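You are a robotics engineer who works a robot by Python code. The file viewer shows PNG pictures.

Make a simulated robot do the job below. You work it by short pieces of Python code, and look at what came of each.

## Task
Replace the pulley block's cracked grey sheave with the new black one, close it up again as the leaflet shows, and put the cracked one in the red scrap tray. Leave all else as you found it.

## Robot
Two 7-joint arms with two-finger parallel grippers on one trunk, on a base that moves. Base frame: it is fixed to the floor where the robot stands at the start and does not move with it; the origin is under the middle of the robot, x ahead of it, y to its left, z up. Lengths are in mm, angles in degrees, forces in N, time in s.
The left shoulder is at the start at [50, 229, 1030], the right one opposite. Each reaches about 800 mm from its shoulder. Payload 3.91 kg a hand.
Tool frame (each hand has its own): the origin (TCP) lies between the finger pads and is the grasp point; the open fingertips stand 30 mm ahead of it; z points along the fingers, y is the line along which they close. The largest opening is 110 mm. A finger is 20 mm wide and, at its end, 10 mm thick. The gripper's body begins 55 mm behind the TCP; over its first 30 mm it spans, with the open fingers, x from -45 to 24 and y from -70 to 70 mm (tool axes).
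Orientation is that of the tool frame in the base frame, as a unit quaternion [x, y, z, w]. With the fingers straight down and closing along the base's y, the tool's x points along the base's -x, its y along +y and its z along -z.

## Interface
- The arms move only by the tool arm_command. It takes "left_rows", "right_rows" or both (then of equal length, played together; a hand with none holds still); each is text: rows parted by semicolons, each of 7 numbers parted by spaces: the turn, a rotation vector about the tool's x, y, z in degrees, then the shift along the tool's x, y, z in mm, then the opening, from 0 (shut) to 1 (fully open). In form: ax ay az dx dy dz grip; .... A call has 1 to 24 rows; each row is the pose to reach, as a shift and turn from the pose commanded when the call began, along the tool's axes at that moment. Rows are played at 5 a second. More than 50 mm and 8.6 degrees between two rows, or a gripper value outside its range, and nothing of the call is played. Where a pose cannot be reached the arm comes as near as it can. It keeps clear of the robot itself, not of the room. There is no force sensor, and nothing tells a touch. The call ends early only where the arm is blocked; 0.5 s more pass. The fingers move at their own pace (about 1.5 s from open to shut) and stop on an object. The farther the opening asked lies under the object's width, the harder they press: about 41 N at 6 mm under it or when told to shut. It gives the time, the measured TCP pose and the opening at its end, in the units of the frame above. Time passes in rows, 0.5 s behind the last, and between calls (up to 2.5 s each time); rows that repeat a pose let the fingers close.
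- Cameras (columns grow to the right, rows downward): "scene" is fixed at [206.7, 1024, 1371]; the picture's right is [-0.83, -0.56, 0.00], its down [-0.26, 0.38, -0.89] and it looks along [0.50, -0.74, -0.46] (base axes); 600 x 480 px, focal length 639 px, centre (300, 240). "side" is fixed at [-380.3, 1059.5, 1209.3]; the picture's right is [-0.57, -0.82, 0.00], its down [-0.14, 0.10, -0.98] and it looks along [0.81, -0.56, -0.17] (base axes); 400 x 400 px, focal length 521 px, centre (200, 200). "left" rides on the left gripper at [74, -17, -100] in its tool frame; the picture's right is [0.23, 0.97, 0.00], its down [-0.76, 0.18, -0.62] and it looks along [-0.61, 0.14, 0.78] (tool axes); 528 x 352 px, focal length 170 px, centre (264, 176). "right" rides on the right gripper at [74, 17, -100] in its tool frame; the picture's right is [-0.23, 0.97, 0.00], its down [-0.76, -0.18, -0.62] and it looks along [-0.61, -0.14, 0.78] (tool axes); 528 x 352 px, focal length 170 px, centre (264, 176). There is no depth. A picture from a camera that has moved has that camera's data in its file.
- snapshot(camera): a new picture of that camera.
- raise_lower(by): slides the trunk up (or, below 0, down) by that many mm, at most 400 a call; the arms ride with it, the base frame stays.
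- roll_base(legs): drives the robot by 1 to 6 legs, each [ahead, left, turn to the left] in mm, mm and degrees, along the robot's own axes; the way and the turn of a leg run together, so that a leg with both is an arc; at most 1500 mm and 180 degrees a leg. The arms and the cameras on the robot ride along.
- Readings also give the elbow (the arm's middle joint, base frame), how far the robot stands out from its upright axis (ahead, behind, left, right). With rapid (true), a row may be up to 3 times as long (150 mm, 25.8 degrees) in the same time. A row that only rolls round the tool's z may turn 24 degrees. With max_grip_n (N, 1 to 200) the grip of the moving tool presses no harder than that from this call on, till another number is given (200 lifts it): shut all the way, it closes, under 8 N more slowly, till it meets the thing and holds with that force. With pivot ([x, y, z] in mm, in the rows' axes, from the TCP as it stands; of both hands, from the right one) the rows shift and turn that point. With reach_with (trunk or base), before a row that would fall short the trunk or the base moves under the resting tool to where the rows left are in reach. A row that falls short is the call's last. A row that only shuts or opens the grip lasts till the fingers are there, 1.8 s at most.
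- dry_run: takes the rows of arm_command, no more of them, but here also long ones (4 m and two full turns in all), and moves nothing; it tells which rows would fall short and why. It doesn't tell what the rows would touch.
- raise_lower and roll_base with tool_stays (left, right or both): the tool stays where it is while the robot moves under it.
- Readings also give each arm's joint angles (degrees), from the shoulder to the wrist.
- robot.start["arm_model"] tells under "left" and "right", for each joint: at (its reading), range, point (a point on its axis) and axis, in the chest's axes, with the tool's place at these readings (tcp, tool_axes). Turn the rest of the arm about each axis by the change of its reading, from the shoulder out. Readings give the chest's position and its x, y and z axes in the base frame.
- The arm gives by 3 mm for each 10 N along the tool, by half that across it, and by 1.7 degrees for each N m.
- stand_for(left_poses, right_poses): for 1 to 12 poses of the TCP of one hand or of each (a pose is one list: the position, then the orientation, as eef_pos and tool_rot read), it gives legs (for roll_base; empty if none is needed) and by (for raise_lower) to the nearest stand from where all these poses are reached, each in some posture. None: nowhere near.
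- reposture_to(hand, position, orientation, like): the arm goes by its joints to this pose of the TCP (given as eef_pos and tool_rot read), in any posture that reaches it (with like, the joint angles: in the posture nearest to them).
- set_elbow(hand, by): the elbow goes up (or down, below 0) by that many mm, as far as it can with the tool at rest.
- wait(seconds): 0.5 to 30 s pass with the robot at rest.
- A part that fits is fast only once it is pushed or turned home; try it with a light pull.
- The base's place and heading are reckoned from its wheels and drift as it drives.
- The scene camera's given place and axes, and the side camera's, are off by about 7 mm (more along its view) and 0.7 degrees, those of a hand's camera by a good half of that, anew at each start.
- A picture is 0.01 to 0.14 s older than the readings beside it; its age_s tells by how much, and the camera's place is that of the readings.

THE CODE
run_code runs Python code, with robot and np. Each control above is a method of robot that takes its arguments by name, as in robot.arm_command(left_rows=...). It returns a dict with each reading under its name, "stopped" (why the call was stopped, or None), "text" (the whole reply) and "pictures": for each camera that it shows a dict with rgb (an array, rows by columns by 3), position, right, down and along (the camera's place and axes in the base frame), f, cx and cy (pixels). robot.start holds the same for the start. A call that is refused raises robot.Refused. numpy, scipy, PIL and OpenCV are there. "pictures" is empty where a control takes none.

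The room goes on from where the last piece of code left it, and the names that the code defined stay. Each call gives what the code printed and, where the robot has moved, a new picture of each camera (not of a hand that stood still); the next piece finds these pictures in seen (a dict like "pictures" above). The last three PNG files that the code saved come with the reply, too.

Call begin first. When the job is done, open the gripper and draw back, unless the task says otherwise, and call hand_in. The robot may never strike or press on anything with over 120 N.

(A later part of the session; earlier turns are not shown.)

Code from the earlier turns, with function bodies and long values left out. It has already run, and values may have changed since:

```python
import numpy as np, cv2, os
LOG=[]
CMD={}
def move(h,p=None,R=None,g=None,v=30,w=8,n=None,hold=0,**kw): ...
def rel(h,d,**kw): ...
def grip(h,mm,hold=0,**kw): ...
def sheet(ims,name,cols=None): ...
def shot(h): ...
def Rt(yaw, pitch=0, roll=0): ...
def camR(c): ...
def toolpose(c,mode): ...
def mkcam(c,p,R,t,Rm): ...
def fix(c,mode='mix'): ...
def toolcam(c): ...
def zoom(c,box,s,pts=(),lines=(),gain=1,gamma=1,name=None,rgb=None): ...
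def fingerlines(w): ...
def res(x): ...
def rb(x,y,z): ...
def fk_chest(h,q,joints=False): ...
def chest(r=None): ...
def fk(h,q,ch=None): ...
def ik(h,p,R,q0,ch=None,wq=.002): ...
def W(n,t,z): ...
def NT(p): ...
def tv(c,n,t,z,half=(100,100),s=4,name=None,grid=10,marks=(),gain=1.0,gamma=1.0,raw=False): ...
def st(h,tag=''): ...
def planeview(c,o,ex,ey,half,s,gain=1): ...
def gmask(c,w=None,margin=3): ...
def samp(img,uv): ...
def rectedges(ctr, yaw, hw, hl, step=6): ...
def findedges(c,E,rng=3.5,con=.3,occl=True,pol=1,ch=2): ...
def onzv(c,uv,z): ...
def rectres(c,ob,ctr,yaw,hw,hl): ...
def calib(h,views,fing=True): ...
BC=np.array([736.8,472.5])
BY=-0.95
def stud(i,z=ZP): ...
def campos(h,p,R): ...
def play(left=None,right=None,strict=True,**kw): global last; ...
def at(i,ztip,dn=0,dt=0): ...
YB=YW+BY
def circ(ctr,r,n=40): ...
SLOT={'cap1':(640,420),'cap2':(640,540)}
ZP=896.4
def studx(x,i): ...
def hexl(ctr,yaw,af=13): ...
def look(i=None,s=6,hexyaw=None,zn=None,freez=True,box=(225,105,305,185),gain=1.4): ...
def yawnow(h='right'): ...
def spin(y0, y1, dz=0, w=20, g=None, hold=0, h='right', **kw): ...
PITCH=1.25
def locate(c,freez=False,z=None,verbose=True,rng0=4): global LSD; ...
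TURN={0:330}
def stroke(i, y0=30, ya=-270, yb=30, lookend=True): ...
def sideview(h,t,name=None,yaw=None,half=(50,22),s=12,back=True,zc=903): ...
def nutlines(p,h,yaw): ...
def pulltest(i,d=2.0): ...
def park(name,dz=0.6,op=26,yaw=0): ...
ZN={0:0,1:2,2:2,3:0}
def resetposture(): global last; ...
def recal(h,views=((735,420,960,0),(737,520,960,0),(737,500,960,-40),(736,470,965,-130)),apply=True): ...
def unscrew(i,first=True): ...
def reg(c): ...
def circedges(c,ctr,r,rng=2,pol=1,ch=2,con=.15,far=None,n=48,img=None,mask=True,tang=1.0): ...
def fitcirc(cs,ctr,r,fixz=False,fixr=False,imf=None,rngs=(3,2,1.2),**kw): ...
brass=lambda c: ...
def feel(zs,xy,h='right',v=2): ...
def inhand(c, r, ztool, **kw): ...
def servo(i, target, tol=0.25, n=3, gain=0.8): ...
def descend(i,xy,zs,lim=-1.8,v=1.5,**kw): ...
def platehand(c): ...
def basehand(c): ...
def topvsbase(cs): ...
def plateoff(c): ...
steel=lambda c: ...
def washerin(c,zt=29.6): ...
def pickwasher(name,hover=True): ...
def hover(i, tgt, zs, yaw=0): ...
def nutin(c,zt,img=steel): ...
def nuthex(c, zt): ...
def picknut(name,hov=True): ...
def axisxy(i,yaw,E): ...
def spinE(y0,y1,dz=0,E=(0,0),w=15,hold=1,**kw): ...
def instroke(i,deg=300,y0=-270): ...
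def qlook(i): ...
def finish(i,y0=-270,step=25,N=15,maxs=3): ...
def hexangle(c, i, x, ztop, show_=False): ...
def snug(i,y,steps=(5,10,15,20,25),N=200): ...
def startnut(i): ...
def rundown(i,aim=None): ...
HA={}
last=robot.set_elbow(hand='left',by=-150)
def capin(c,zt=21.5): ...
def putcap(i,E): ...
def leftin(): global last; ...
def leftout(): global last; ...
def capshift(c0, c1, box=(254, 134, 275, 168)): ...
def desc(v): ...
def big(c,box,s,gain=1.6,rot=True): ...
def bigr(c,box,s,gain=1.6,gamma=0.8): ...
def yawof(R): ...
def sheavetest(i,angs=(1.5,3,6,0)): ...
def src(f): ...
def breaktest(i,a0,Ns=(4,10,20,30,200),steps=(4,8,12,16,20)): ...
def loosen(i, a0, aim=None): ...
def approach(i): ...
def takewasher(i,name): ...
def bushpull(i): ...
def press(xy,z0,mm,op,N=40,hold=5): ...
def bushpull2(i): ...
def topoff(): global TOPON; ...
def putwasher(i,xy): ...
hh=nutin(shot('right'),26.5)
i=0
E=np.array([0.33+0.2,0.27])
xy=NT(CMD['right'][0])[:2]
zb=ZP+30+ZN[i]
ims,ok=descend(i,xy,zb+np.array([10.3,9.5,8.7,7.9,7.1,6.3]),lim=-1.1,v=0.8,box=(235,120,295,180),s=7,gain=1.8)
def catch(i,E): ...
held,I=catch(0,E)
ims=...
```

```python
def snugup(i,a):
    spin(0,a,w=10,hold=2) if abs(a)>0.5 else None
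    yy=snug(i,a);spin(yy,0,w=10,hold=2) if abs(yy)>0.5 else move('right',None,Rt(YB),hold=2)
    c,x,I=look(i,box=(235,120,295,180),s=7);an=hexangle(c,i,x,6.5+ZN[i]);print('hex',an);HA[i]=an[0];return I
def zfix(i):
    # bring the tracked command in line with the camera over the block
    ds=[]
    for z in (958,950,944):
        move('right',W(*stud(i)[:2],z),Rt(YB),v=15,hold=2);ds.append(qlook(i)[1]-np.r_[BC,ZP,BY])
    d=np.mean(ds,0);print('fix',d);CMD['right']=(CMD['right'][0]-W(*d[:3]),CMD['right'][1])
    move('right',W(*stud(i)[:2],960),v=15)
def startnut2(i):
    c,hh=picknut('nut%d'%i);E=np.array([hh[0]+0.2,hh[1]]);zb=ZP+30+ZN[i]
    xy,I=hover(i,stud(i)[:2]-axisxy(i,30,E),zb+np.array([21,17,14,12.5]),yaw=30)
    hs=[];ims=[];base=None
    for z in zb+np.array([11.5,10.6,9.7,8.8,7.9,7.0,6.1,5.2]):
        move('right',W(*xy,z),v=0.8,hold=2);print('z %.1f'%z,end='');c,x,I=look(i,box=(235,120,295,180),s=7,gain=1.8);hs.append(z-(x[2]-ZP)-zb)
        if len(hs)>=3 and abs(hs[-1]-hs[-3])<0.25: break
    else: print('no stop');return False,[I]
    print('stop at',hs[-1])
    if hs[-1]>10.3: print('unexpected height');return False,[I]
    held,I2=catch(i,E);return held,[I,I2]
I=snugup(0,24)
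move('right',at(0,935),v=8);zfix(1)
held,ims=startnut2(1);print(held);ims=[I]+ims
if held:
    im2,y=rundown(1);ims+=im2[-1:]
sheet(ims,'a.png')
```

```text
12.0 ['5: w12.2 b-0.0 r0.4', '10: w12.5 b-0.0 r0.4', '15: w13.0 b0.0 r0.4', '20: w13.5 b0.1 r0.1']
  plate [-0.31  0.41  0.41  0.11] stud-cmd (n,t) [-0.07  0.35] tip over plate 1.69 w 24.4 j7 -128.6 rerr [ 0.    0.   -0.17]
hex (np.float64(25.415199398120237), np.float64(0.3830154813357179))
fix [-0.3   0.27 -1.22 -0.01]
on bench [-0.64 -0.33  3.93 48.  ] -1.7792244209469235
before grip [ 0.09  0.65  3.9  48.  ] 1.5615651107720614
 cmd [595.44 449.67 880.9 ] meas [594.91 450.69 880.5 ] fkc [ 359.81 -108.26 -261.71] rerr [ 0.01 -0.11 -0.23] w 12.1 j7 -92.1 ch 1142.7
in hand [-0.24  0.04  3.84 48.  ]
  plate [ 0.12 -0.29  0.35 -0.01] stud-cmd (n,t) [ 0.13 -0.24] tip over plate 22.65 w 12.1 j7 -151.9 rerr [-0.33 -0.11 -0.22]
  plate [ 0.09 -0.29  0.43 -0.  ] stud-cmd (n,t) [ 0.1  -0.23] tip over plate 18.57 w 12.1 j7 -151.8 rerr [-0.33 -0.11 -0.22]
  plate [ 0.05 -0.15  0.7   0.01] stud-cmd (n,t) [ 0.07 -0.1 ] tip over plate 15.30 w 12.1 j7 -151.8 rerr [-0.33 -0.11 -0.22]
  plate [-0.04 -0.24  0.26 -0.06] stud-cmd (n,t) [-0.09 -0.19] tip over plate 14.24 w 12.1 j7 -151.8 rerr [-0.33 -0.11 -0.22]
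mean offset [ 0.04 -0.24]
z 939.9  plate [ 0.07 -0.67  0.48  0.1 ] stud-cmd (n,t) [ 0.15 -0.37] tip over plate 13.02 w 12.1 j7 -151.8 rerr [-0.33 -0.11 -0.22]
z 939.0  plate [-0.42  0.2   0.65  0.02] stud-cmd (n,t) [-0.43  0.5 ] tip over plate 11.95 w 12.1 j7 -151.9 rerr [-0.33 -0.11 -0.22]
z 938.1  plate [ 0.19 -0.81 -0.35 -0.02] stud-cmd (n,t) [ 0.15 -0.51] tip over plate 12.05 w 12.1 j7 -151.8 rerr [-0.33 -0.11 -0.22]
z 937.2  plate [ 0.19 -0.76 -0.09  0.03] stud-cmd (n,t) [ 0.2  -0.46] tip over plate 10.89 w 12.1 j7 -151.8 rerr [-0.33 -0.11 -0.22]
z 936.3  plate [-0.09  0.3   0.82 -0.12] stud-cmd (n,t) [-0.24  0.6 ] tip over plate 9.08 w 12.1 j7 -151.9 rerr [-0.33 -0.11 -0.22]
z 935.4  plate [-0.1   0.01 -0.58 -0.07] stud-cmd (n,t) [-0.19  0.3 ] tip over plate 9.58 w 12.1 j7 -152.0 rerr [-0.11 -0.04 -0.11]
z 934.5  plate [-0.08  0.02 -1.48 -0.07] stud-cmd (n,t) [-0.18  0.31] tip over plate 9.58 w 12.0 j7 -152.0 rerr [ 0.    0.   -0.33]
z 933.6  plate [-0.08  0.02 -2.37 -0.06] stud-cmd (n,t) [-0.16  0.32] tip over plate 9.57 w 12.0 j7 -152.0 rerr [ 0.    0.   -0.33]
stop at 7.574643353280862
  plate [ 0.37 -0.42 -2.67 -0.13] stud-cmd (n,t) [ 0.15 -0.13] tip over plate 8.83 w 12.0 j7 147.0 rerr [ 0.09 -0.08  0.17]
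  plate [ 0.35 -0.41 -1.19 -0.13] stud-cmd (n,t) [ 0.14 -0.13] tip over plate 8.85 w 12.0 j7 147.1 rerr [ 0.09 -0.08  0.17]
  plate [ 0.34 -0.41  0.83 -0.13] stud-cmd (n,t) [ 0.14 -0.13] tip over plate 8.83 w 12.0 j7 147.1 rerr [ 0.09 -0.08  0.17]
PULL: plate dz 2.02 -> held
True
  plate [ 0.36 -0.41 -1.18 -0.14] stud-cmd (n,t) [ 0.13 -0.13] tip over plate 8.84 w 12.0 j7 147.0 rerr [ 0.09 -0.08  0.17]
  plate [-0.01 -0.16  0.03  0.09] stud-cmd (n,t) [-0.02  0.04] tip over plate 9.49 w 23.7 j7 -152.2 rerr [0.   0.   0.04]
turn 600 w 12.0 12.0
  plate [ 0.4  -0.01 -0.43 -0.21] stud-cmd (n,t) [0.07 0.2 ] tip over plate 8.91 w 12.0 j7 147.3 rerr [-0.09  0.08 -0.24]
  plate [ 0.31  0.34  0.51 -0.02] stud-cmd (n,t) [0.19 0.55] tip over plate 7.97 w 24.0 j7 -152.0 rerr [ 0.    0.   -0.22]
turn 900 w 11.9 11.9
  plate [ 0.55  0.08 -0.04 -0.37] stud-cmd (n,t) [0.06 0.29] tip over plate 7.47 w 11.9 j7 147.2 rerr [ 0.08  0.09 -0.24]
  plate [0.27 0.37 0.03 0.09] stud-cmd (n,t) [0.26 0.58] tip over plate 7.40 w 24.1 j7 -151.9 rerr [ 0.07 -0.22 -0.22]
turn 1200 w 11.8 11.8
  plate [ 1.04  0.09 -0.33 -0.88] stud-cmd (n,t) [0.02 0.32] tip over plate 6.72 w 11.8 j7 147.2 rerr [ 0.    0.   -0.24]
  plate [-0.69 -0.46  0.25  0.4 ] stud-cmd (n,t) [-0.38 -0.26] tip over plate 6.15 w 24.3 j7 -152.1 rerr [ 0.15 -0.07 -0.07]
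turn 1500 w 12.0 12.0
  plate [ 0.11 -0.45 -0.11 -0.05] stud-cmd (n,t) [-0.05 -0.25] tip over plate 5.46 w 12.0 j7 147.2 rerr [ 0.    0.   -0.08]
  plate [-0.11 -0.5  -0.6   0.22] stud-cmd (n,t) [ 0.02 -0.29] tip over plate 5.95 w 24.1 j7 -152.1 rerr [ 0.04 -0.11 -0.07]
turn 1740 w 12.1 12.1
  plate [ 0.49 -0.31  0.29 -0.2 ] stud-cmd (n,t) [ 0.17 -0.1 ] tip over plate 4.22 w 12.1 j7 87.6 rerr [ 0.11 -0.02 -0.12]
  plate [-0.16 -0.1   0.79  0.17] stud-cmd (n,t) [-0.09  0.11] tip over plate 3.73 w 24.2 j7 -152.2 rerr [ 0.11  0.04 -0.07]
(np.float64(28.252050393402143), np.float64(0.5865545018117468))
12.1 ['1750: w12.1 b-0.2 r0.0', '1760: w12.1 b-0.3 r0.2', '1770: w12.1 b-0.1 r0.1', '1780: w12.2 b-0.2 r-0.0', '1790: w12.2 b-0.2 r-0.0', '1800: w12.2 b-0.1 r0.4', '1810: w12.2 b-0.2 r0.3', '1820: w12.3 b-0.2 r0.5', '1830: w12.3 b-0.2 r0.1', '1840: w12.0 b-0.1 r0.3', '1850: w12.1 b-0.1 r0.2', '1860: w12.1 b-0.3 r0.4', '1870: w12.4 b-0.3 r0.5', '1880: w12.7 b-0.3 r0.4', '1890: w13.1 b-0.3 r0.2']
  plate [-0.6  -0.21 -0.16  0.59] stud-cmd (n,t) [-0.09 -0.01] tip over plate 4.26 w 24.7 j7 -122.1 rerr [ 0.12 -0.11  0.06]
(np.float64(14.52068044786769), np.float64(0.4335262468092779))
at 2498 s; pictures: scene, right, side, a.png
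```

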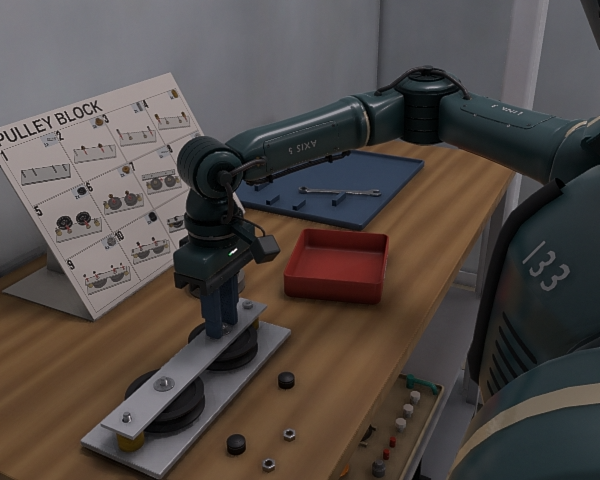

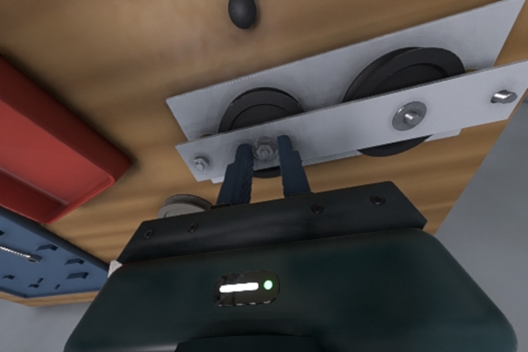

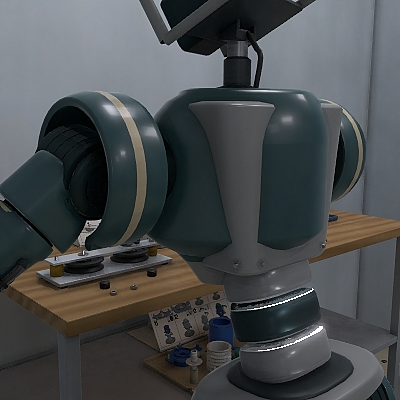

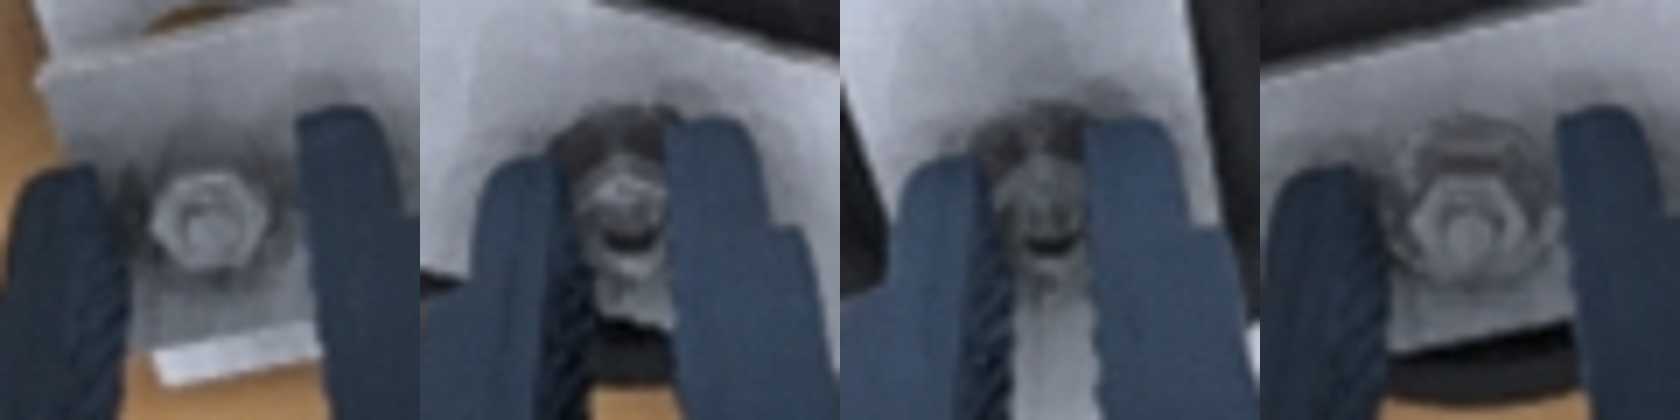

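```python
HA[1]=14.5
move('right',at(1,935),v=8);resetposture();zfix(2)
held,ims=startnut2(2);print(held)
if held:
    im2,y=rundown(2);ims+=im2[-1:]
sheet(ims,'a.png')
```

```text
left p [630.1 976.7 959.7] err [-0.03 -0.51 -0.3 ] rerr [-0.17  0.07 -0.15] w 109.9 q [14.3, 48.6, -11.5, 120.8, -154.8, 62.7, -146.4]
right p [671.  511.2 965.4] err [-0.23  0.3   0.4 ] rerr [ 0.11  0.01 -0.17] w 24.7 q [96.5, 34.0, -95.9, 90.9, -84.7, 87.5, -121.9]
fix [-0.84  0.44  0.12 -0.08]
on bench [ 0.24  0.07  3.93 48.  ] -0.7098388672977344
before grip [-0.9  -0.38  3.87 48.  ] -0.8243802074616343
before grip [-0.57 -0.28  3.91 48.  ] -0.10419436995013408
 cmd [594.98 499.84 880.9 ] meas [594.46 502.05 881.1 ] fkc [ 358.82  -57.28 -250.07] rerr [ 0.12 -0.11  0.08] w 11.9 j7 -88.5 ch 1132.0
in hand [ 0.14  0.19  3.88 48.  ]
  plate [ 0.42 -0.76  0.45  0.03] stud-cmd (n,t) [-0.   -0.76] tip over plate 22.55 w 11.9 j7 -144.1 rerr [ 0.07 -0.22 -0.22]
  plate [ 0.31 -0.97  0.55  0.07] stud-cmd (n,t) [-0.17 -0.97] tip over plate 18.45 w 11.9 j7 -144.0 rerr [ 0.07 -0.22 -0.22]
  plate [ 0.44 -0.56  0.2  -0.01] stud-cmd (n,t) [ 0.06 -0.56] tip over plate 15.80 w 11.9 j7 -144.0 rerr [ 0.07 -0.22 -0.22]
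  plate [ 0.38 -0.89  0.31  0.  ] stud-cmd (n,t) [-0.02 -0.89] tip over plate 14.19 w 11.9 j7 -144.0 rerr [ 0.07 -0.22 -0.22]
mean offset [ 0.36 -0.8 ]
z 939.9  plate [ 0.32 -1.03  0.73  0.1 ] stud-cmd (n,t) [-0.54 -0.24] tip over plate 12.77 w 11.9 j7 -144.1 rerr [ 0.07 -0.22 -0.07]
z 939.0  plate [ 0.62 -0.78  0.92  0.06] stud-cmd (n,t) [-0.2   0.02] tip over plate 11.68 w 11.9 j7 -144.1 rerr [-0.18 -0.18 -0.11]
z 938.1  plate [ 0.88 -0.62  0.85  0.06] stud-cmd (n,t) [0.06 0.18] tip over plate 10.85 w 11.9 j7 -144.1 rerr [-0.07 -0.15  0.04]
z 937.2  plate [ 0.84 -0.6  -0.03  0.04] stud-cmd (n,t) [0.05 0.2 ] tip over plate 10.83 w 11.9 j7 -144.1 rerr [ 0.04 -0.11  0.04]
z 936.3  plate [ 0.9  -0.61 -0.93  0.06] stud-cmd (n,t) [0.09 0.19] tip over plate 10.83 w 11.9 j7 -144.1 rerr [ 0.07 -0.22  0.04]
stop at 8.83060918871729
  plate [ 0.69 -0.01 -1.28 -0.07] stud-cmd (n,t) [0.21 0.44] tip over plate 10.14 w 11.9 j7 155.1 rerr [-0.31 -0.18 -0.56]
  plate [ 0.6  -0.01 -0.08  0.01] stud-cmd (n,t) [0.04 0.45] tip over plate 10.22 w 11.9 j7 154.9 rerr [-0.15 -0.17 -0.4 ]
  plate [ 0.53 -0.01  1.89 -0.07] stud-cmd (n,t) [0.05 0.45] tip over plate 10.25 w 11.9 j7 154.9 rerr [-0.31 -0.18 -0.32]
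PULL: plate dz 1.97 -> held
True
  plate [ 0.54 -0.01 -0.1  -0.08] stud-cmd (n,t) [0.07 0.44] tip over plate 10.24 w 11.9 j7 154.9 rerr [-0.31 -0.18 -0.32]
  plate [ 1.22 -0.23  0.31  0.63] stud-cmd (n,t) [ 0.25 -0.21] tip over plate 9.21 w 23.8 j7 -144.2 rerr [ 0.25 -0.04 -0.07]
turn 600 w 12.1 12.1
  plate [-0.    0.   -0.07 -0.42] stud-cmd (n,t) [ 0.12 -0.  ] tip over plate 8.55 w 12.1 j7 155.0 rerr [-0.32 -0.02 -0.56]
  plate [ 1.74 -0.19  0.54  1.13] stud-cmd (n,t) [ 0.25 -0.18] tip over plate 7.94 w 24.0 j7 -143.9 rerr [ 0.07 -0.22  0.04]
turn 900 w 11.9 11.9
  plate [ 0.15 -0.    0.14 -0.32] stud-cmd (n,t) [ 0.18 -0.  ] tip over plate 7.30 w 11.9 j7 155.1 rerr [-0.16 -0.01 -0.48]
  plate [ 1.06 -0.76  0.47  0.12] stud-cmd (n,t) [ 0.62 -0.75] tip over plate 6.96 w 24.1 j7 -144.2 rerr [0.   0.   0.29]
turn 1200 w 12.0 12.0
  plate [-0.55  0.02  0.51 -0.86] stud-cmd (n,t) [0.04 0.  ] tip over plate 5.89 w 12.0 j7 154.8 rerr [-0.24 -0.1  -0.24]
  plate [ 0.36 -1.    0.44  0.24] stud-cmd (n,t) [-0.21 -0.99] tip over plate 5.95 w 23.8 j7 -144.4 rerr [-0.04  0.11  0.04]
turn 1500 w 12.0 12.0
  plate [ 0.14 -0.    0.33 -0.41] stud-cmd (n,t) [ 0.25 -0.01] tip over plate 5.02 w 12.0 j7 155.1 rerr [-0.32 -0.02 -0.32]
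  plate [ 0.4  -0.71  0.52 -0.09] stud-cmd (n,t) [ 0.18 -0.71] tip over plate 4.83 w 24.3 j7 -144.3 rerr [-0.18 -0.18  0.15]
turn 1740 w 12.0 12.0
  plate [ 0.09  0.25  0.13 -0.32] stud-cmd (n,t) [0.11 0.25] tip over plate 4.38 w 12.0 j7 95.6 rerr [-0.27 -0.18 -0.25]
  plate [ 0.87 -0.63  0.51  0.16] stud-cmd (n,t) [ 0.39 -0.63] tip over plate 4.00 w 23.8 j7 -143.9 rerr [-0.14 -0.29 -0.22]
(np.float64(-29.660592975222045), np.float64(0.5006445585781227))
12.1 ['1750: w12.1 b-0.7 r0.2', '1760: w12.1 b-0.4 r0.2', '1770: w12.1 b-0.3 r0.2', '1780: w12.1 b-0.4 r0.2', '1790: w12.1 b-0.4 r0.4', '1800: w12.1 b-0.7 r0.6', '1810: w12.2 b-0.5 r0.1', '1820: w12.2 b-0.6 r0.5', '1830: w12.2 b-0.7 r0.2', '1840: w12.4 b-0.5 r0.6', '1850: w12.3 b-0.4 r0.8', '1860: w12.4 b-0.2 r0.5', '1870: w12.4 b-0.6 r0.5', '1880: w13.0 b-0.8 r0.4', '1890: w13.6 b-0.6 r0.2']
  plate [ 0.66 -0.16 -0.05 -0.07] stud-cmd (n,t) [ 0.42 -0.15] tip over plate 4.15 w 23.7 j7 -114.1 rerr [ 0.01 -0.23 -0.05]
(np.float64(24.959916342104194), np.float64(0.446733904233763))
at 2600 s; pictures: scene, right, side, a.png
```

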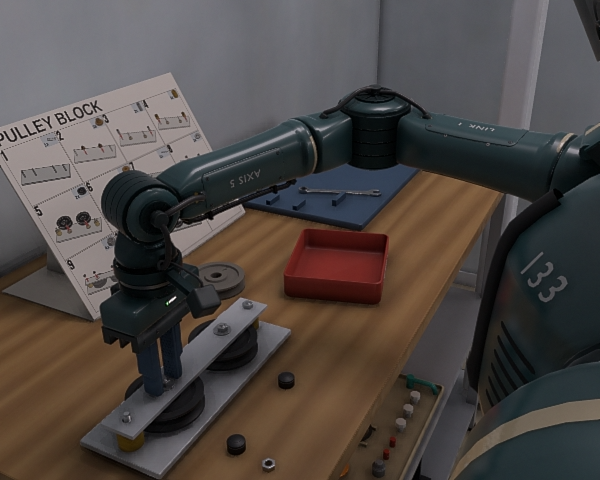

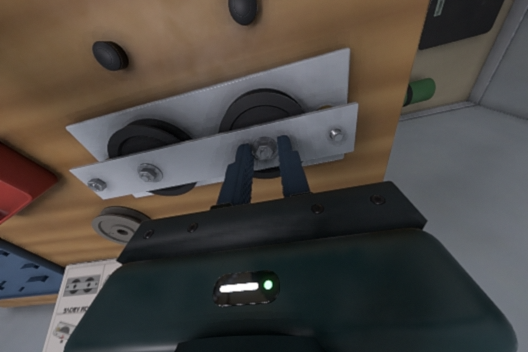

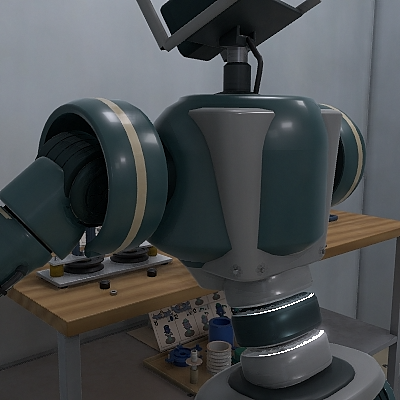

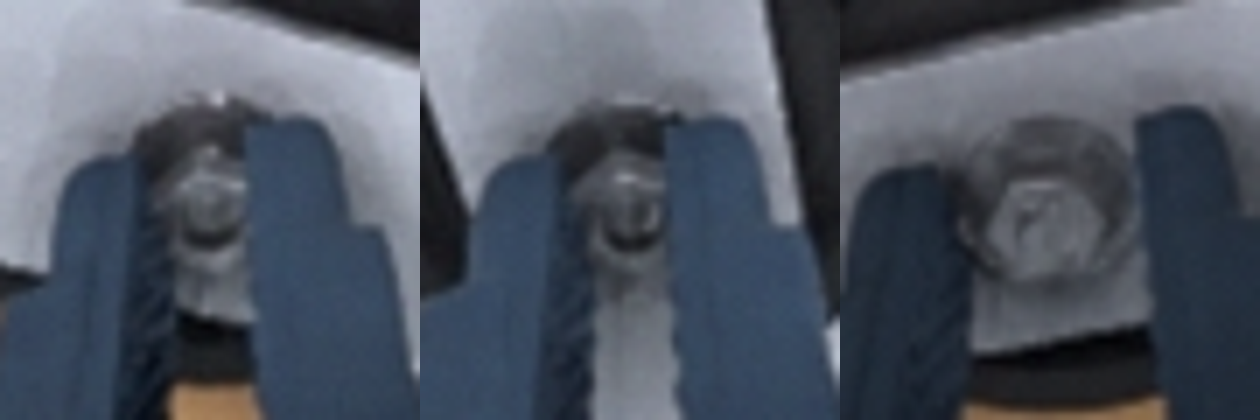

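```python
I=snugup(2,24)
move('right',at(2,935),v=8);resetposture();zfix(2)
held,ims=startnut2(3);print(held);ims=[I]+ims
if held:
    im2,y=rundown(3,aim=stud(3)[:2]+np.array([0.2,0]));ims+=im2[-1:]
sheet(ims,'a.png')
```

```text
11.8 ['5: w12.1 b-0.2 r0.5', '10: w12.5 b-0.1 r0.5', '15: w12.6 b-0.1 r0.6', '20: w13.2 b-0.1 r0.1']
  plate [ 0.48 -0.31 -0.02 -0.11] stud-cmd (n,t) [ 0.28 -0.31] tip over plate 4.12 w 24.1 j7 -114.2 rerr [-0.01  0.11 -0.17]
hex (np.float64(19.818417497542967), np.float64(0.40198606202124687))
left p [630.7 976.9 959.9] err [ 0.57 -0.31 -0.1 ] rerr [-0.23  0.07 -0.05] w 109.9 q [15.3, 48.9, -11.3, 121.2, -154.0, 63.9, -146.5]
right p [654.2 631.4 966. ] err [-2.31  1.41  1.  ] rerr [ 0.    0.   -0.05] w 24.1 q [97.3, 14.4, -95.9, 79.3, -82.4, 87.4, -114.3]
fix [ 0.88 -0.96 -0.33 -0.04]
on bench [ 0.59 -0.36  3.93 48.  ] -0.6945418997559774
before grip [ 0.33  0.57  3.91 48.  ] -0.3202151946024106
before grip [ 0.13 -0.23  3.91 48.  ] -1.4855024544878725
 cmd [593.89 549.98 880.9 ] meas [594.96 549.45 880.7 ] fkc [ 359.01   -8.02 -249.55] rerr [-0.34 -0.02  0.07] w 11.9 j7 -85.6 ch 1130.8
in hand [ 0.12  0.05  3.82 48.  ]
  plate [-0.77 -0.11  1.57 -0.2 ] stud-cmd (n,t) [-0.65 -0.23] tip over plate 19.43 w 11.9 j7 -143.6 rerr [0.11 0.04 0.04]
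  plate [-0.36  0.04  1.94 -0.06] stud-cmd (n,t) [-0.55 -0.07] tip over plate 15.06 w 11.9 j7 -143.6 rerr [0.11 0.04 0.04]
  plate [-0.53  0.01  1.14 -0.09] stud-cmd (n,t) [-0.64 -0.1 ] tip over plate 12.86 w 11.9 j7 -143.6 rerr [0.11 0.04 0.04]
  plate [-0.64  0.13  1.59 -0.14] stud-cmd (n,t) [-0.64  0.01] tip over plate 10.91 w 11.9 j7 -143.6 rerr [0.11 0.04 0.04]
mean offset [-0.31  0.01]
z 937.9  plate [-0.98  0.16  1.56 -0.16] stud-cmd (n,t) [-0.62  0.03] tip over plate 9.94 w 11.9 j7 -143.6 rerr [0.11 0.04 0.04]
z 937.0  plate [-0.97 -0.12  2.01 -0.28] stud-cmd (n,t) [-0.36 -0.26] tip over plate 8.59 w 11.9 j7 -143.5 rerr [0.11 0.04 0.04]
z 936.1  plate [-0.94 -0.01  0.86 -0.3 ] stud-cmd (n,t) [-0.29 -0.15] tip over plate 8.84 w 11.9 j7 -143.5 rerr [0.11 0.04 0.04]
z 935.2  plate [-0.4  -0.19  1.39 -0.19] stud-cmd (n,t) [ 0.   -0.33] tip over plate 7.41 w 11.9 j7 -143.5 rerr [0.11 0.04 0.04]
z 934.3  plate [-0.39 -0.18  0.52 -0.17] stud-cmd (n,t) [-0.01 -0.31] tip over plate 7.38 w 11.9 j7 -143.5 rerr [0.11 0.04 0.04]
z 933.4  plate [-0.38 -0.18 -0.34 -0.17] stud-cmd (n,t) [ 0.   -0.31] tip over plate 7.34 w 11.9 j7 -143.5 rerr [0.11 0.04 0.04]
stop at 7.341108632590249
  plate [-0.09  0.74 -1.97  0.1 ] stud-cmd (n,t) [-0.06  0.41] tip over plate 7.93 w 11.9 j7 155.9 rerr [-0.06 -0.41 -0.4 ]
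  plate [ 0.36  0.68 -0.45  0.33] stud-cmd (n,t) [-0.1   0.36] tip over plate 7.91 w 11.9 j7 155.9 rerr [-0.06 -0.41 -0.4 ]
  plate [0.3  0.73 1.51 0.3 ] stud-cmd (n,t) [-0.09  0.41] tip over plate 7.94 w 11.9 j7 155.9 rerr [-0.06 -0.41 -0.24]
PULL: plate dz 1.97 -> held
True
  plate [ 0.31  0.74 -0.47  0.33] stud-cmd (n,t) [-0.13  0.42] tip over plate 7.93 w 11.9 j7 155.8 rerr [-0.06 -0.41 -0.24]
  plate [0.18 0.08 1.53 0.32] stud-cmd (n,t) [-0.72  0.09] tip over plate 5.98 w 24.0 j7 -143.5 rerr [ 0.15 -0.07  0.04]
turn 600 w 12.2 12.2
  plate [-0.17  0.05 -0.11 -0.15] stud-cmd (n,t) [-0.05  0.04] tip over plate 6.59 w 12.2 j7 155.8 rerr [ 0.    0.   -0.16]
  plate [-0.15  0.04  1.13  0.08] stud-cmd (n,t) [-0.52  0.04] tip over plate 5.35 w 23.8 j7 -143.5 rerr [-0.15  0.07 -0.07]
turn 900 w 12.0 12.0
  plate [-1.1   0.12 -0.12 -0.63] stud-cmd (n,t) [0.05 0.09] tip over plate 5.55 w 12.0 j7 155.7 rerr [ 0.09 -0.08 -0.32]
  plate [-0.5   0.27  1.42 -0.26] stud-cmd (n,t) [-0.14  0.25] tip over plate 4.01 w 24.1 j7 -143.3 rerr [ 0.04 -0.11  0.04]
turn 1200 w 11.9 11.9
  plate [0.66 0.69 0.09 0.2 ] stud-cmd (n,t) [0.03 0.69] tip over plate 4.30 w 11.9 j7 155.7 rerr [ 0.01 -0.16 -0.16]
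  plate [ 0.47 -0.08  0.31  0.1 ] stud-cmd (n,t) [ 0.05 -0.08] tip over plate 4.08 w 24.0 j7 -143.4 rerr [ 0.15 -0.07  0.29]
turn 1500 w 12.1 12.1
  plate [ 0.12  0.61 -1.17 -0.08] stud-cmd (n,t) [0.1  0.61] tip over plate 4.52 w 12.1 j7 156.0 rerr [ 0.1  -0.24 -0.16]
  plate [-0.47 -0.46  0.76 -0.29] stud-cmd (n,t) [-0.06 -0.47] tip over plate 2.59 w 24.1 j7 -143.0 rerr [ 0.07 -0.22 -0.22]
turn 1740 w 12.2 12.2
  plate [-0.39  0.29 -0.73 -0.18] stud-cmd (n,t) [-0.2   0.28] tip over plate 3.25 w 12.2 j7 96.2 rerr [-0.02 -0.11 -0.12]
  plate [ 1.08 -0.38  0.77  0.54] stud-cmd (n,t) [-0.27 -0.37] tip over plate 1.74 w 23.9 j7 -143.2 rerr [-0.07 -0.15  0.04]
(np.float64(-29.940554401124647), np.float64(0.4955457755768371))
12.2 ['1750: w12.2 b-1.1 r-0.3', '1760: w12.2 b-0.5 r0.2', '1770: w12.2 b-0.7 r0.1', '1780: w12.2 b-0.2 r0.1', '1790: w12.2 b-0.2 r0.2', '1800: w12.2 b-0.2 r-0.1', '1810: w12.2 b-0.9 r0.2', '1820: w12.2 b-0.4 r0.2', '1830: w12.2 b-0.4 r0.3', '1840: w12.2 b-0.6 r0.3', '1850: w12.3 b0.0 r0.2', '1860: w12.3 b-0.3 r0.7', '1870: w11.9 b-0.3 r0.4', '1880: w12.1 b-0.5 r0.6', '1890: w13.4 b-0.4 r0.4']
  plate [ 0.25 -0.22  1.32  0.24] stud-cmd (n,t) [-0.46 -0.21] tip over plate 0.78 w 23.9 j7 -113.2 rerr [-0.21 -0.24 -0.05]
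(np.float64(17.6622271168507), np.float64(0.30439655259527115))
at 2713 s; pictures: scene, right, side, a.png
```

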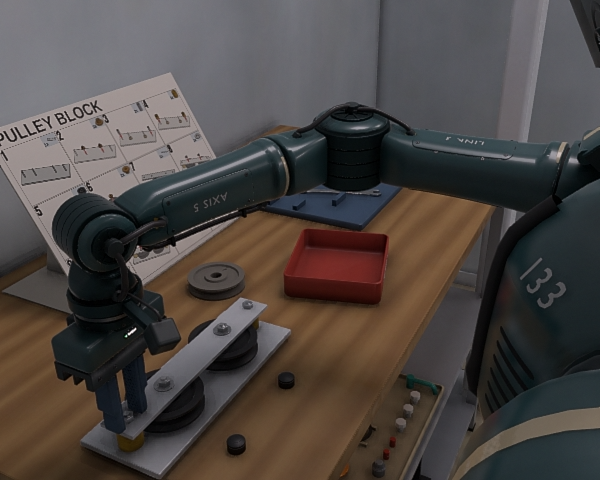

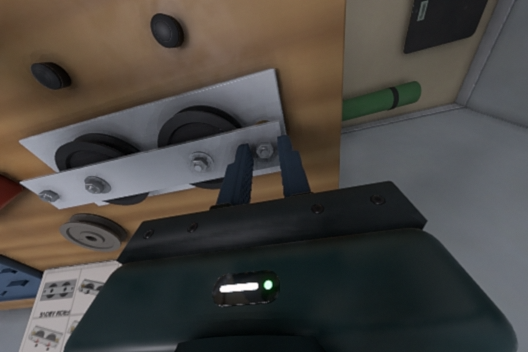

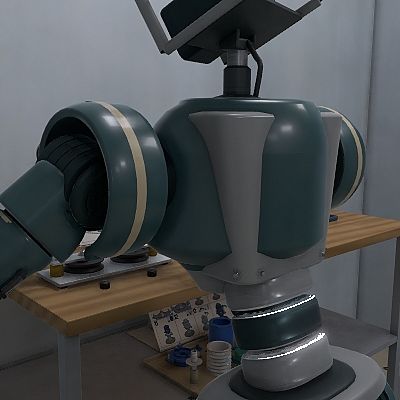

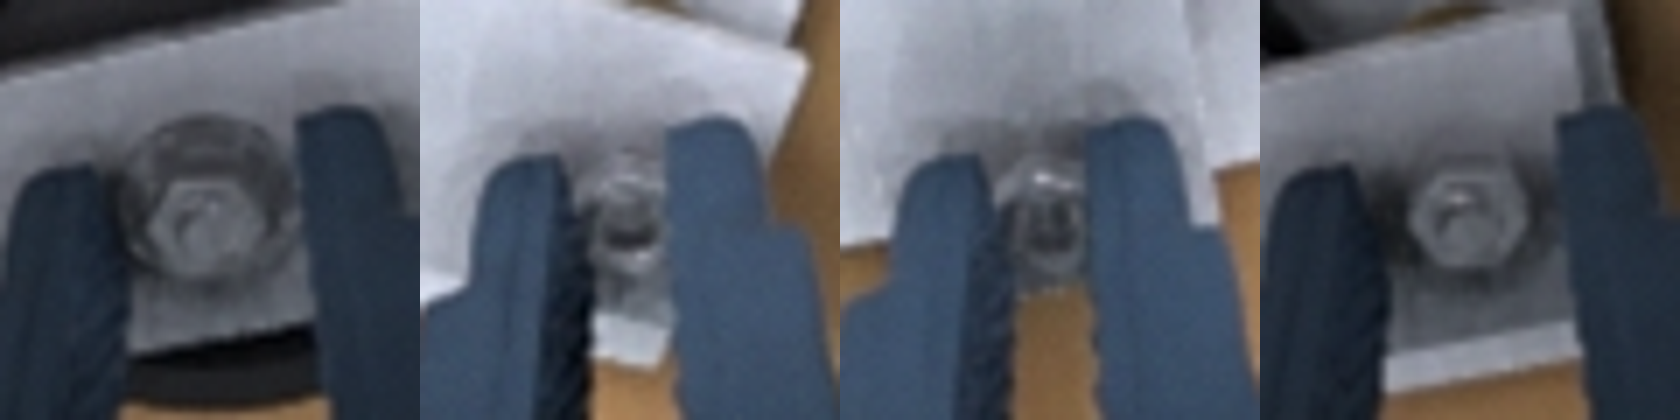

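```python
move('right',at(3,935),v=8)
def rz(e): return (e[2][1]*e[1][1].inv()).as_rotvec(degrees=True)[2]
def yw2(R): 
    v=R.apply([-1,0,0]);return (np.degrees(np.arctan2(v[1],v[0]))-YB+180)%360-180
for k in range(107,292):
    e=LOG[k]
    if e[0]!='right': continue
    y=yw2(e[1][1]);pc=NT(e[1][0])
    if pc[2]<932 and pc[0]>700 and (abs(y+120)<1 or abs(y+110)<1 or k<115 or (abs(y-30)<1 and abs(yw2(LOG[k-1][1][1])+110)<1)):
        print(k,'t %.0f y %.0f rz %.2f j7 %.1f'%(pc[1],y,rz(e),e[3][6]))
```

```text
108 t 350 y 0 rz 0.06 j7 -128.7
109 t 349 y 0 rz 0.06 j7 -128.8
110 t 349 y 0 rz 0.06 j7 -128.8
111 t 349 y 8 rz -0.10 j7 -136.6
112 t 349 y 30 rz -0.11 j7 -158.8
113 t 349 y 30 rz 0.04 j7 -158.9
114 t 349 y 90 rz -0.40 j7 141.5
116 t 349 y -120 rz -0.05 j7 -8.8
210 t 532 y -120 rz -0.31 j7 5.9
211 t 532 y -120 rz -0.05 j7 5.7
212 t 532 y -120 rz -0.05 j7 5.8
213 t 532 y -110 rz -0.29 j7 -4.0
214 t 532 y 30 rz -0.22 j7 -144.0
252 t 595 y -120 rz -0.31 j7 7.0
253 t 596 y -120 rz -0.05 j7 6.8
254 t 596 y -120 rz -0.05 j7 6.7
255 t 596 y -110 rz -0.37 j7 -3.0
256 t 596 y 30 rz 0.15 j7 -143.4
at 2715 s; pictures: scene, right, side
```

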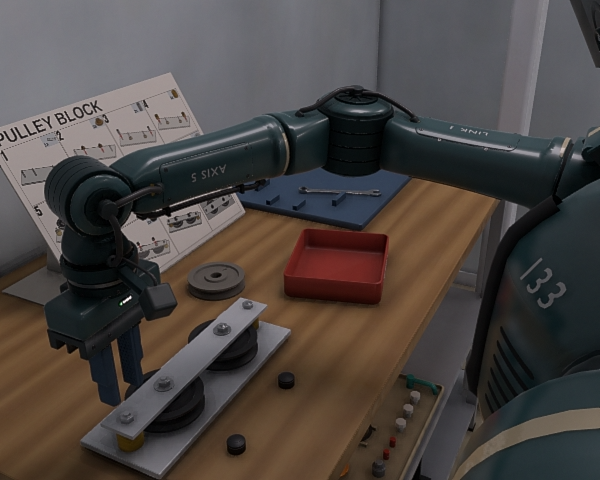

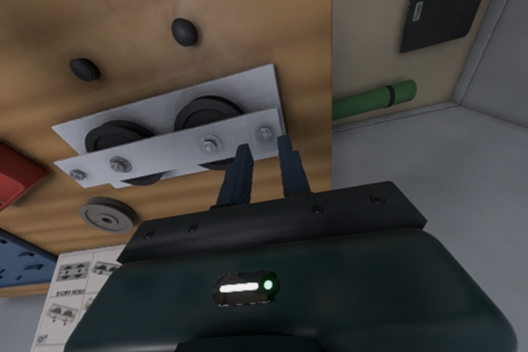

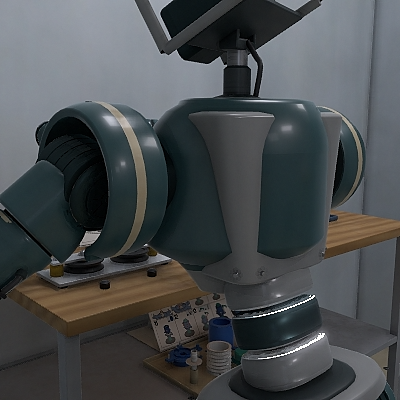

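```python
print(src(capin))
resetposture();zfix(1)
def pickcap(name):
    move('right',W(*SLOT[name],960),Rt(YB),g=36/110);move('right',W(*SLOT[name],905),v=15,hold=1)
    move('right',W(*SLOT[name],881.6),v=4,hold=2);c0=shot('right');print('before',capin(c0))
    return c0
c0=pickcap('cap1')
zoom(c0,(235,120,295,180),8,gain=1.8).save('a.png')
```

```text
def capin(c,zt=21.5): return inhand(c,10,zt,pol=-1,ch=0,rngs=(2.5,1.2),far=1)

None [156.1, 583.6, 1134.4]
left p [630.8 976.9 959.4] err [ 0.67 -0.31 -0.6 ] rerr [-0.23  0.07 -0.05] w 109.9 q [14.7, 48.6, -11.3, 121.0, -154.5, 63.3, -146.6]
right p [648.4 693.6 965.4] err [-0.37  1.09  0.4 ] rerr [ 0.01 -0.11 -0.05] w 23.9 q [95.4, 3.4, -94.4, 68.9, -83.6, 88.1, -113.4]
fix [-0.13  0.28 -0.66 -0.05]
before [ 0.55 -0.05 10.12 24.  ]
at 2726 s; pictures: scene, right, side, a.png
```

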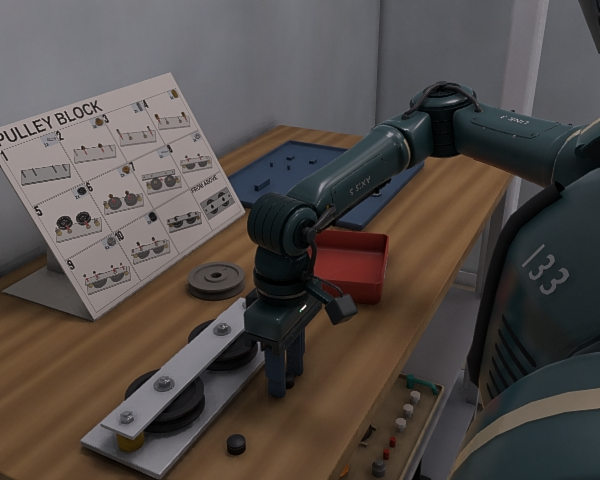

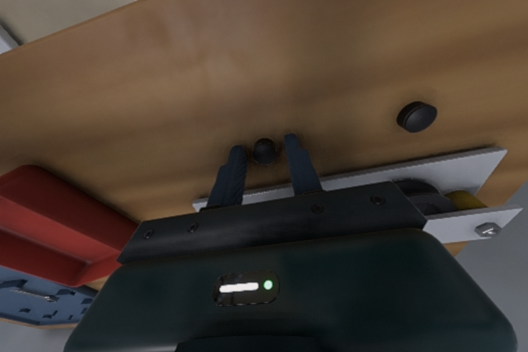

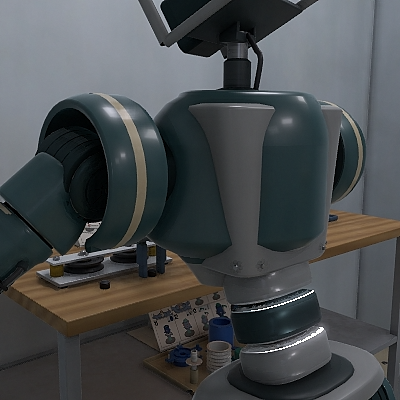

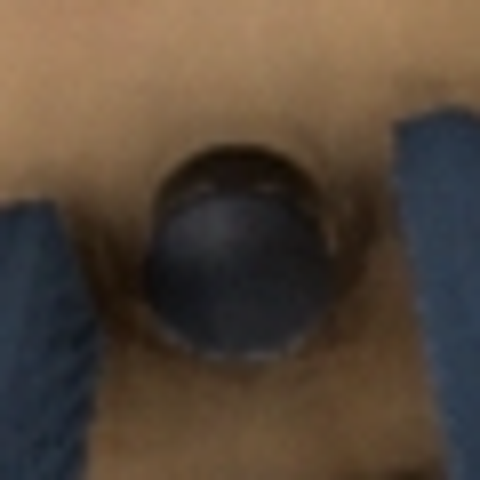

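```python
def placecap(i,E):
    grip('right',10,hold=3);st('right')
    assert 18.5<last['right_grip_width']<21
    rel('right',[0,0,10],v=3);rel('right',[0,0,70],v=20)
    zb=ZP+30
    xy,I=hover(i,stud(i)[:2]-axisxy(i,0,E),zb+np.array([27,23,19]),yaw=0)
    ims,ok=descend(i,xy,zb+np.array([15,13,11.5,10,8.5,7,6,5]),lim=-1.9,v=1,box=(235,115,295,175),s=6,gain=1.8)
    return xy,ims[-1],ok
def presscap(i,xy,N=37):
    grip('right',30,hold=3);c,x,I0=look(i,s=6,box=(235,115,295,175),gain=1.8)
    move('right',W(*xy,ZP+30+28),v=5,hold=1);grip('right',0,hold=4)
    o=[]
    for z in [21,19,17.5,16.5]:
        move('right',W(*xy,ZP+30+z),v=1.5,hold=2);c,x=qlook(i);o.append('%.1f: %.2f'%(z,z-(x[2]-ZP)))
    move('right',W(*xy,ZP+30+18.1-0.3*N),v=1.5,hold=6);st('right');o.append('PRESS')
    for z in [12,16.5,17.5,18.5,19,19.5,22]:
        move('right',W(*xy,ZP+30+z),v=2.5,hold=2);c,x=qlook(i);o.append('%.1f: %.2f'%(z,z-(x[2]-ZP)))
    move('right',W(*xy,ZP+30+28),v=3,hold=1);o.append('AGAIN')
    for z in [21,19.5,18.5]:
        move('right',W(*xy,ZP+30+z),v=1.5,hold=2);c,x=qlook(i);o.append('%.1f: %.2f'%(z,z-(x[2]-ZP)))
    print(o)
    move('right',W(*xy,ZP+30+45),v=5,hold=1);c,x,I1=look(i,s=6,box=(235,105,295,165),gain=1.8)
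    return [I0,I1]
xy,I,ok=placecap(1,(0.3,0));ims=[I];print(ok)
if ok: ims+=presscap(1,xy)
sheet(ims,'a.png')
```

```text
cmd [640.  420.  881.6] meas [640.06 422.03 881.1 ] fkc [ 403.48 -137.82 -253.66] rerr [ 0.01 -0.23 -0.17] w 19.9 j7 -105.2 ch 1134.4
  plate [ 0.01 -0.36 -0.85 -0.12] stud-cmd (n,t) [-0.41 -0.36] tip over plate 27.85 w 19.9 j7 -121.9 rerr [ 0.01 -0.23 -0.17]
  plate [ 0.12 -0.2  -0.5  -0.13] stud-cmd (n,t) [-0.31 -0.19] tip over plate 23.50 w 19.9 j7 -121.9 rerr [ 0.01 -0.23 -0.17]
  plate [ 0.01 -0.54 -0.79 -0.11] stud-cmd (n,t) [-0.41 -0.53] tip over plate 19.79 w 19.9 j7 -121.9 rerr [ 0.01 -0.23 -0.17]
mean offset [-0.07 -0.37]
z 941.4  plate [ 0.37  0.61 -0.08 -0.2 ] stud-cmd (n,t) [-0.07  0.98] tip over plate 15.08 w 19.9 j7 -121.9 rerr [ 0.01 -0.23 -0.17]
z 939.4  plate [ 0.25 -0.28 -1.   -0.03] stud-cmd (n,t) [-0.01  0.09] tip over plate 14.00 w 19.9 j7 -121.8 rerr [ 0.01 -0.23 -0.17]
z 937.9  plate [ 0.37 -0.17 -0.34  0.05] stud-cmd (n,t) [0.19 0.2 ] tip over plate 11.84 w 19.9 j7 -121.8 rerr [ 0.01 -0.23 -0.17]
z 936.4  plate [ 0.41  0.   -0.69  0.  ] stud-cmd (n,t) [0.19 0.37] tip over plate 10.69 w 19.9 j7 -121.8 rerr [ 0.01 -0.23 -0.17]
z 934.9  plate [ 0.4   0.37 -0.6  -0.06] stud-cmd (n,t) [0.11 0.74] tip over plate 9.10 w 19.9 j7 -121.8 rerr [ 0.01 -0.23 -0.17]
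z 933.4  plate [ 0.55  0.1  -0.16 -0.2 ] stud-cmd (n,t) [0.12 0.48] tip over plate 7.16 w 19.9 j7 -121.8 rerr [ 0.01 -0.23 -0.17]
z 932.4  plate [ 0.31 -0.14 -0.25 -0.  ] stud-cmd (n,t) [0.08 0.23] tip over plate 6.25 w 19.9 j7 -121.8 rerr [ 0.01 -0.23 -0.17]
z 931.4  plate [ 0.27 -0.06 -0.17 -0.09] stud-cmd (n,t) [-0.05  0.32] tip over plate 5.17 w 19.9 j7 -121.8 rerr [ 0.01 -0.23 -0.17]
True
  plate [ 0.28 -0.04 -0.14 -0.09] stud-cmd (n,t) [-0.05  0.34] tip over plate 5.14 w 29.9 j7 -121.8 rerr [ 0.01 -0.23 -0.17]
 cmd [736.03 412.14 933.4 ] meas [734.61 412.17 943.8 ] fkc [ 500.13 -147.44 -189.34] rerr [ 0.15 -0.56 -0.05] w 0.0 j7 -121.9 ch 1132.1
['21.0: 20.82', '19.0: 19.53', '17.5: 18.24', '16.5: 18.22', 'PRESS', '12.0: 18.19', '16.5: 18.58', '17.5: 19.81', '18.5: 19.87', '19.0: 19.84', '19.5: 19.81', '22.0: 22.41', 'AGAIN', '21.0: 20.69', '19.5: 19.90', '18.5: 19.90']
  plate [ 0.65  0.04 -0.44 -0.03] stud-cmd (n,t) [0.39 0.42] tip over plate 45.44 w 0.0 j7 -122.1 rerr [-0.1  -0.24 -0.17]
at 2762 s; pictures: scene, right, side, a.png
```

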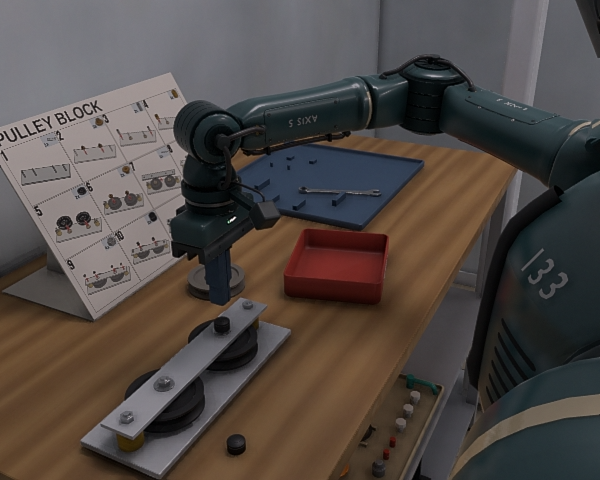

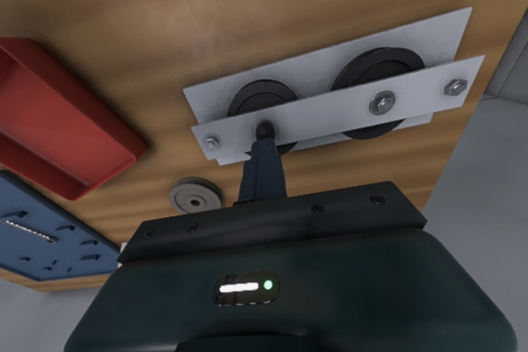

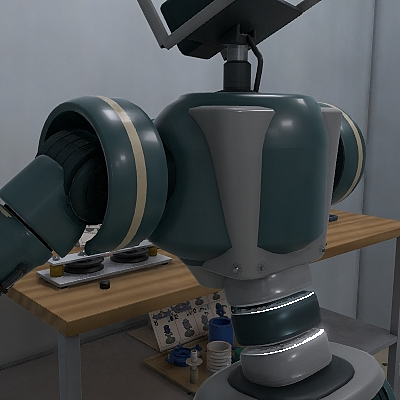

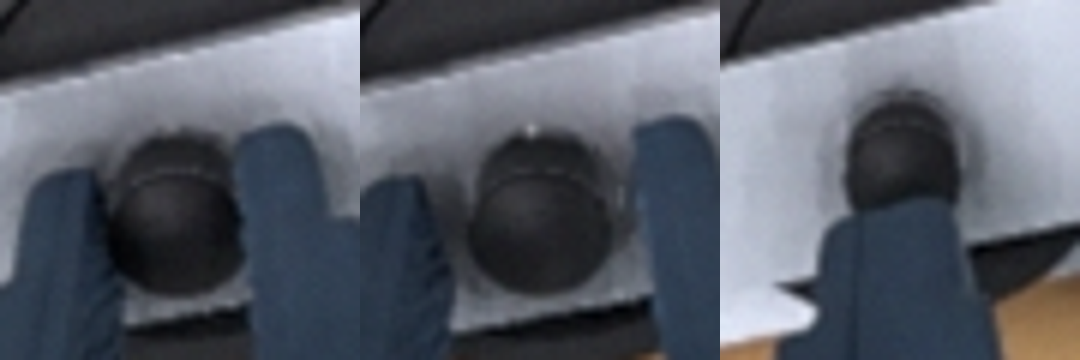

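```python
move('right',at(1,935),v=8,g=36/110)
c0=pickcap('cap2')
zoom(c0,(235,120,295,180),8,gain=1.8).save('a.png')
```

```text
before [ 0.62  0.76 10.35 24.  ]
at 2767 s; pictures: scene, right, side, a.png
```

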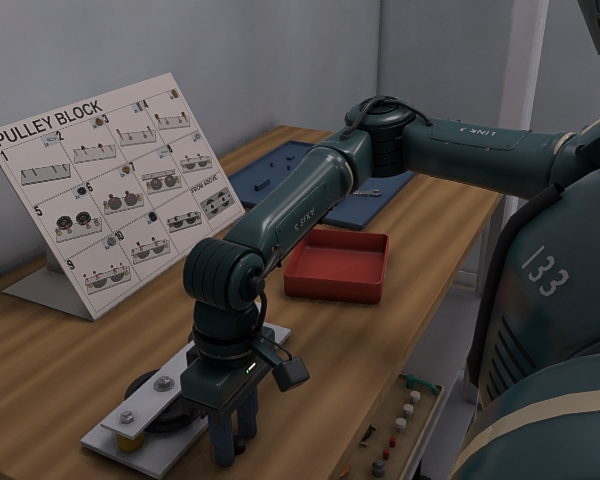

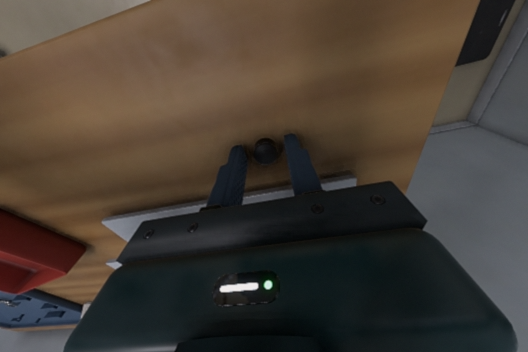

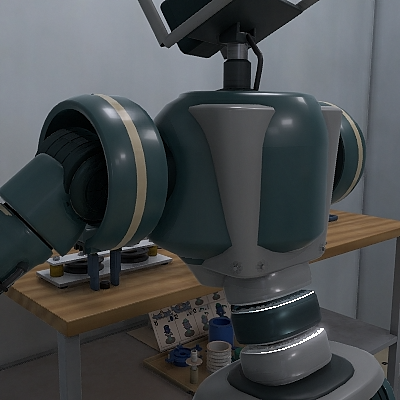

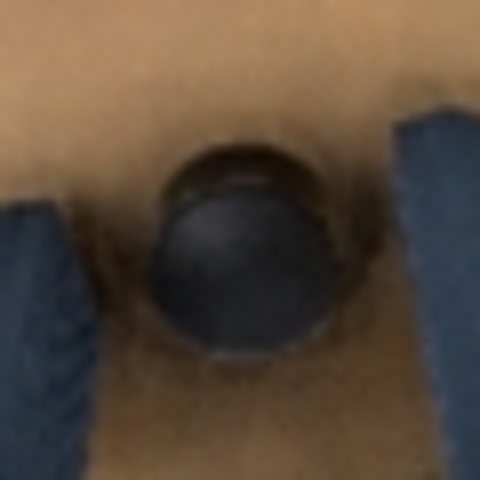

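```python
xy,I,ok=placecap(2,(0.35,0));ims=[I];print(ok)
if ok: ims+=presscap(2,xy)
sheet(ims,'a.png')
```

```text
cmd [640.  540.  881.6] meas [640.71 540.89 881.4 ] fkc [ 404.31  -17.81 -253.15] rerr [-0.1  -0.24 -0.17] w 19.8 j7 -95.1 ch 1134.6
  plate [ 0.63 -0.15  0.18 -0.05] stud-cmd (n,t) [ 0.34 -0.14] tip over plate 26.82 w 19.8 j7 -114.1 rerr [-0.1  -0.24 -0.17]
  plate [ 0.32 -0.01 -0.15 -0.12] stud-cmd (n,t) [ 0.09 -0.01] tip over plate 23.15 w 19.8 j7 -114.1 rerr [-0.1  -0.24 -0.17]
  plate [ 0.51 -0.39  0.21 -0.09] stud-cmd (n,t) [ 0.25 -0.39] tip over plate 18.79 w 19.8 j7 -114.0 rerr [-0.1  -0.24 -0.17]
mean offset [ 0.58 -0.18]
z 941.4  plate [ 0.04 -0.19  0.05 -0.17] stud-cmd (n,t) [-0.71 -0.  ] tip over plate 14.95 w 19.8 j7 -114.2 rerr [-0.1  -0.24 -0.17]
z 939.4  plate [-0.16  0.35  0.23 -0.05] stud-cmd (n,t) [-1.04  0.54] tip over plate 12.77 w 19.8 j7 -114.3 rerr [-0.1  -0.24 -0.17]
z 937.9  plate [-0.39  0.56 -0.12 -0.13] stud-cmd (n,t) [-1.18  0.75] tip over plate 11.62 w 19.8 j7 -114.3 rerr [-0.1  -0.24 -0.17]
z 936.4  plate [-0.52  0.51 -0.29 -0.17] stud-cmd (n,t) [-1.28  0.69] tip over plate 10.29 w 19.8 j7 -114.3 rerr [-0.1  -0.24 -0.17]
z 934.9  plate [-0.03  0.28  0.04 -0.03] stud-cmd (n,t) [-0.93  0.47] tip over plate 8.46 w 19.8 j7 -114.3 rerr [-0.1  -0.24 -0.17]
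z 933.4  plate [-0.26  0.26  0.05 -0.1 ] stud-cmd (n,t) [-1.09  0.45] tip over plate 6.95 w 19.8 j7 -114.3 rerr [-0.1  -0.24 -0.17]
z 932.4  plate [-0.16 -0.49  0.58 -0.17] stud-cmd (n,t) [-0.91 -0.31] tip over plate 5.42 w 19.8 j7 -114.2 rerr [-0.1  -0.24 -0.17]
z 931.4  plate [-0.13 -0.27  0.49 -0.13] stud-cmd (n,t) [-0.91 -0.08] tip over plate 4.51 w 19.8 j7 -114.2 rerr [-0.1  -0.24 -0.17]
True
  plate [-0.1  -0.26  0.5  -0.14] stud-cmd (n,t) [-0.88 -0.07] tip over plate 4.50 w 30.0 j7 -114.2 rerr [-0.1  -0.24 -0.17]
 cmd [738.72 532.3  933.4 ] meas [740.36 533.55 944.3 ] fkc [ 504.21  -26.5  -191.26] rerr [ 0.14 -0.34 -0.17] w 0.0 j7 -114.3 ch 1134.0
['21.0: 20.42', '19.0: 18.41', '17.5: 17.95', '16.5: 18.07', 'PRESS', '12.0: 17.98', '16.5: 18.43', '17.5: 19.41', '18.5: 19.58', '19.0: 19.69', '19.5: 19.68', '22.0: 21.82', 'AGAIN', '21.0: 21.12', '19.5: 19.60', '18.5: 19.59']
  plate [ 0.31  0.05 -0.02 -0.03] stud-cmd (n,t) [-0.58  0.24] tip over plate 45.02 w 0.0 j7 -114.5 rerr [ 0.11  0.01 -0.28]
at 2803 s; pictures: scene, right, side, a.png
```

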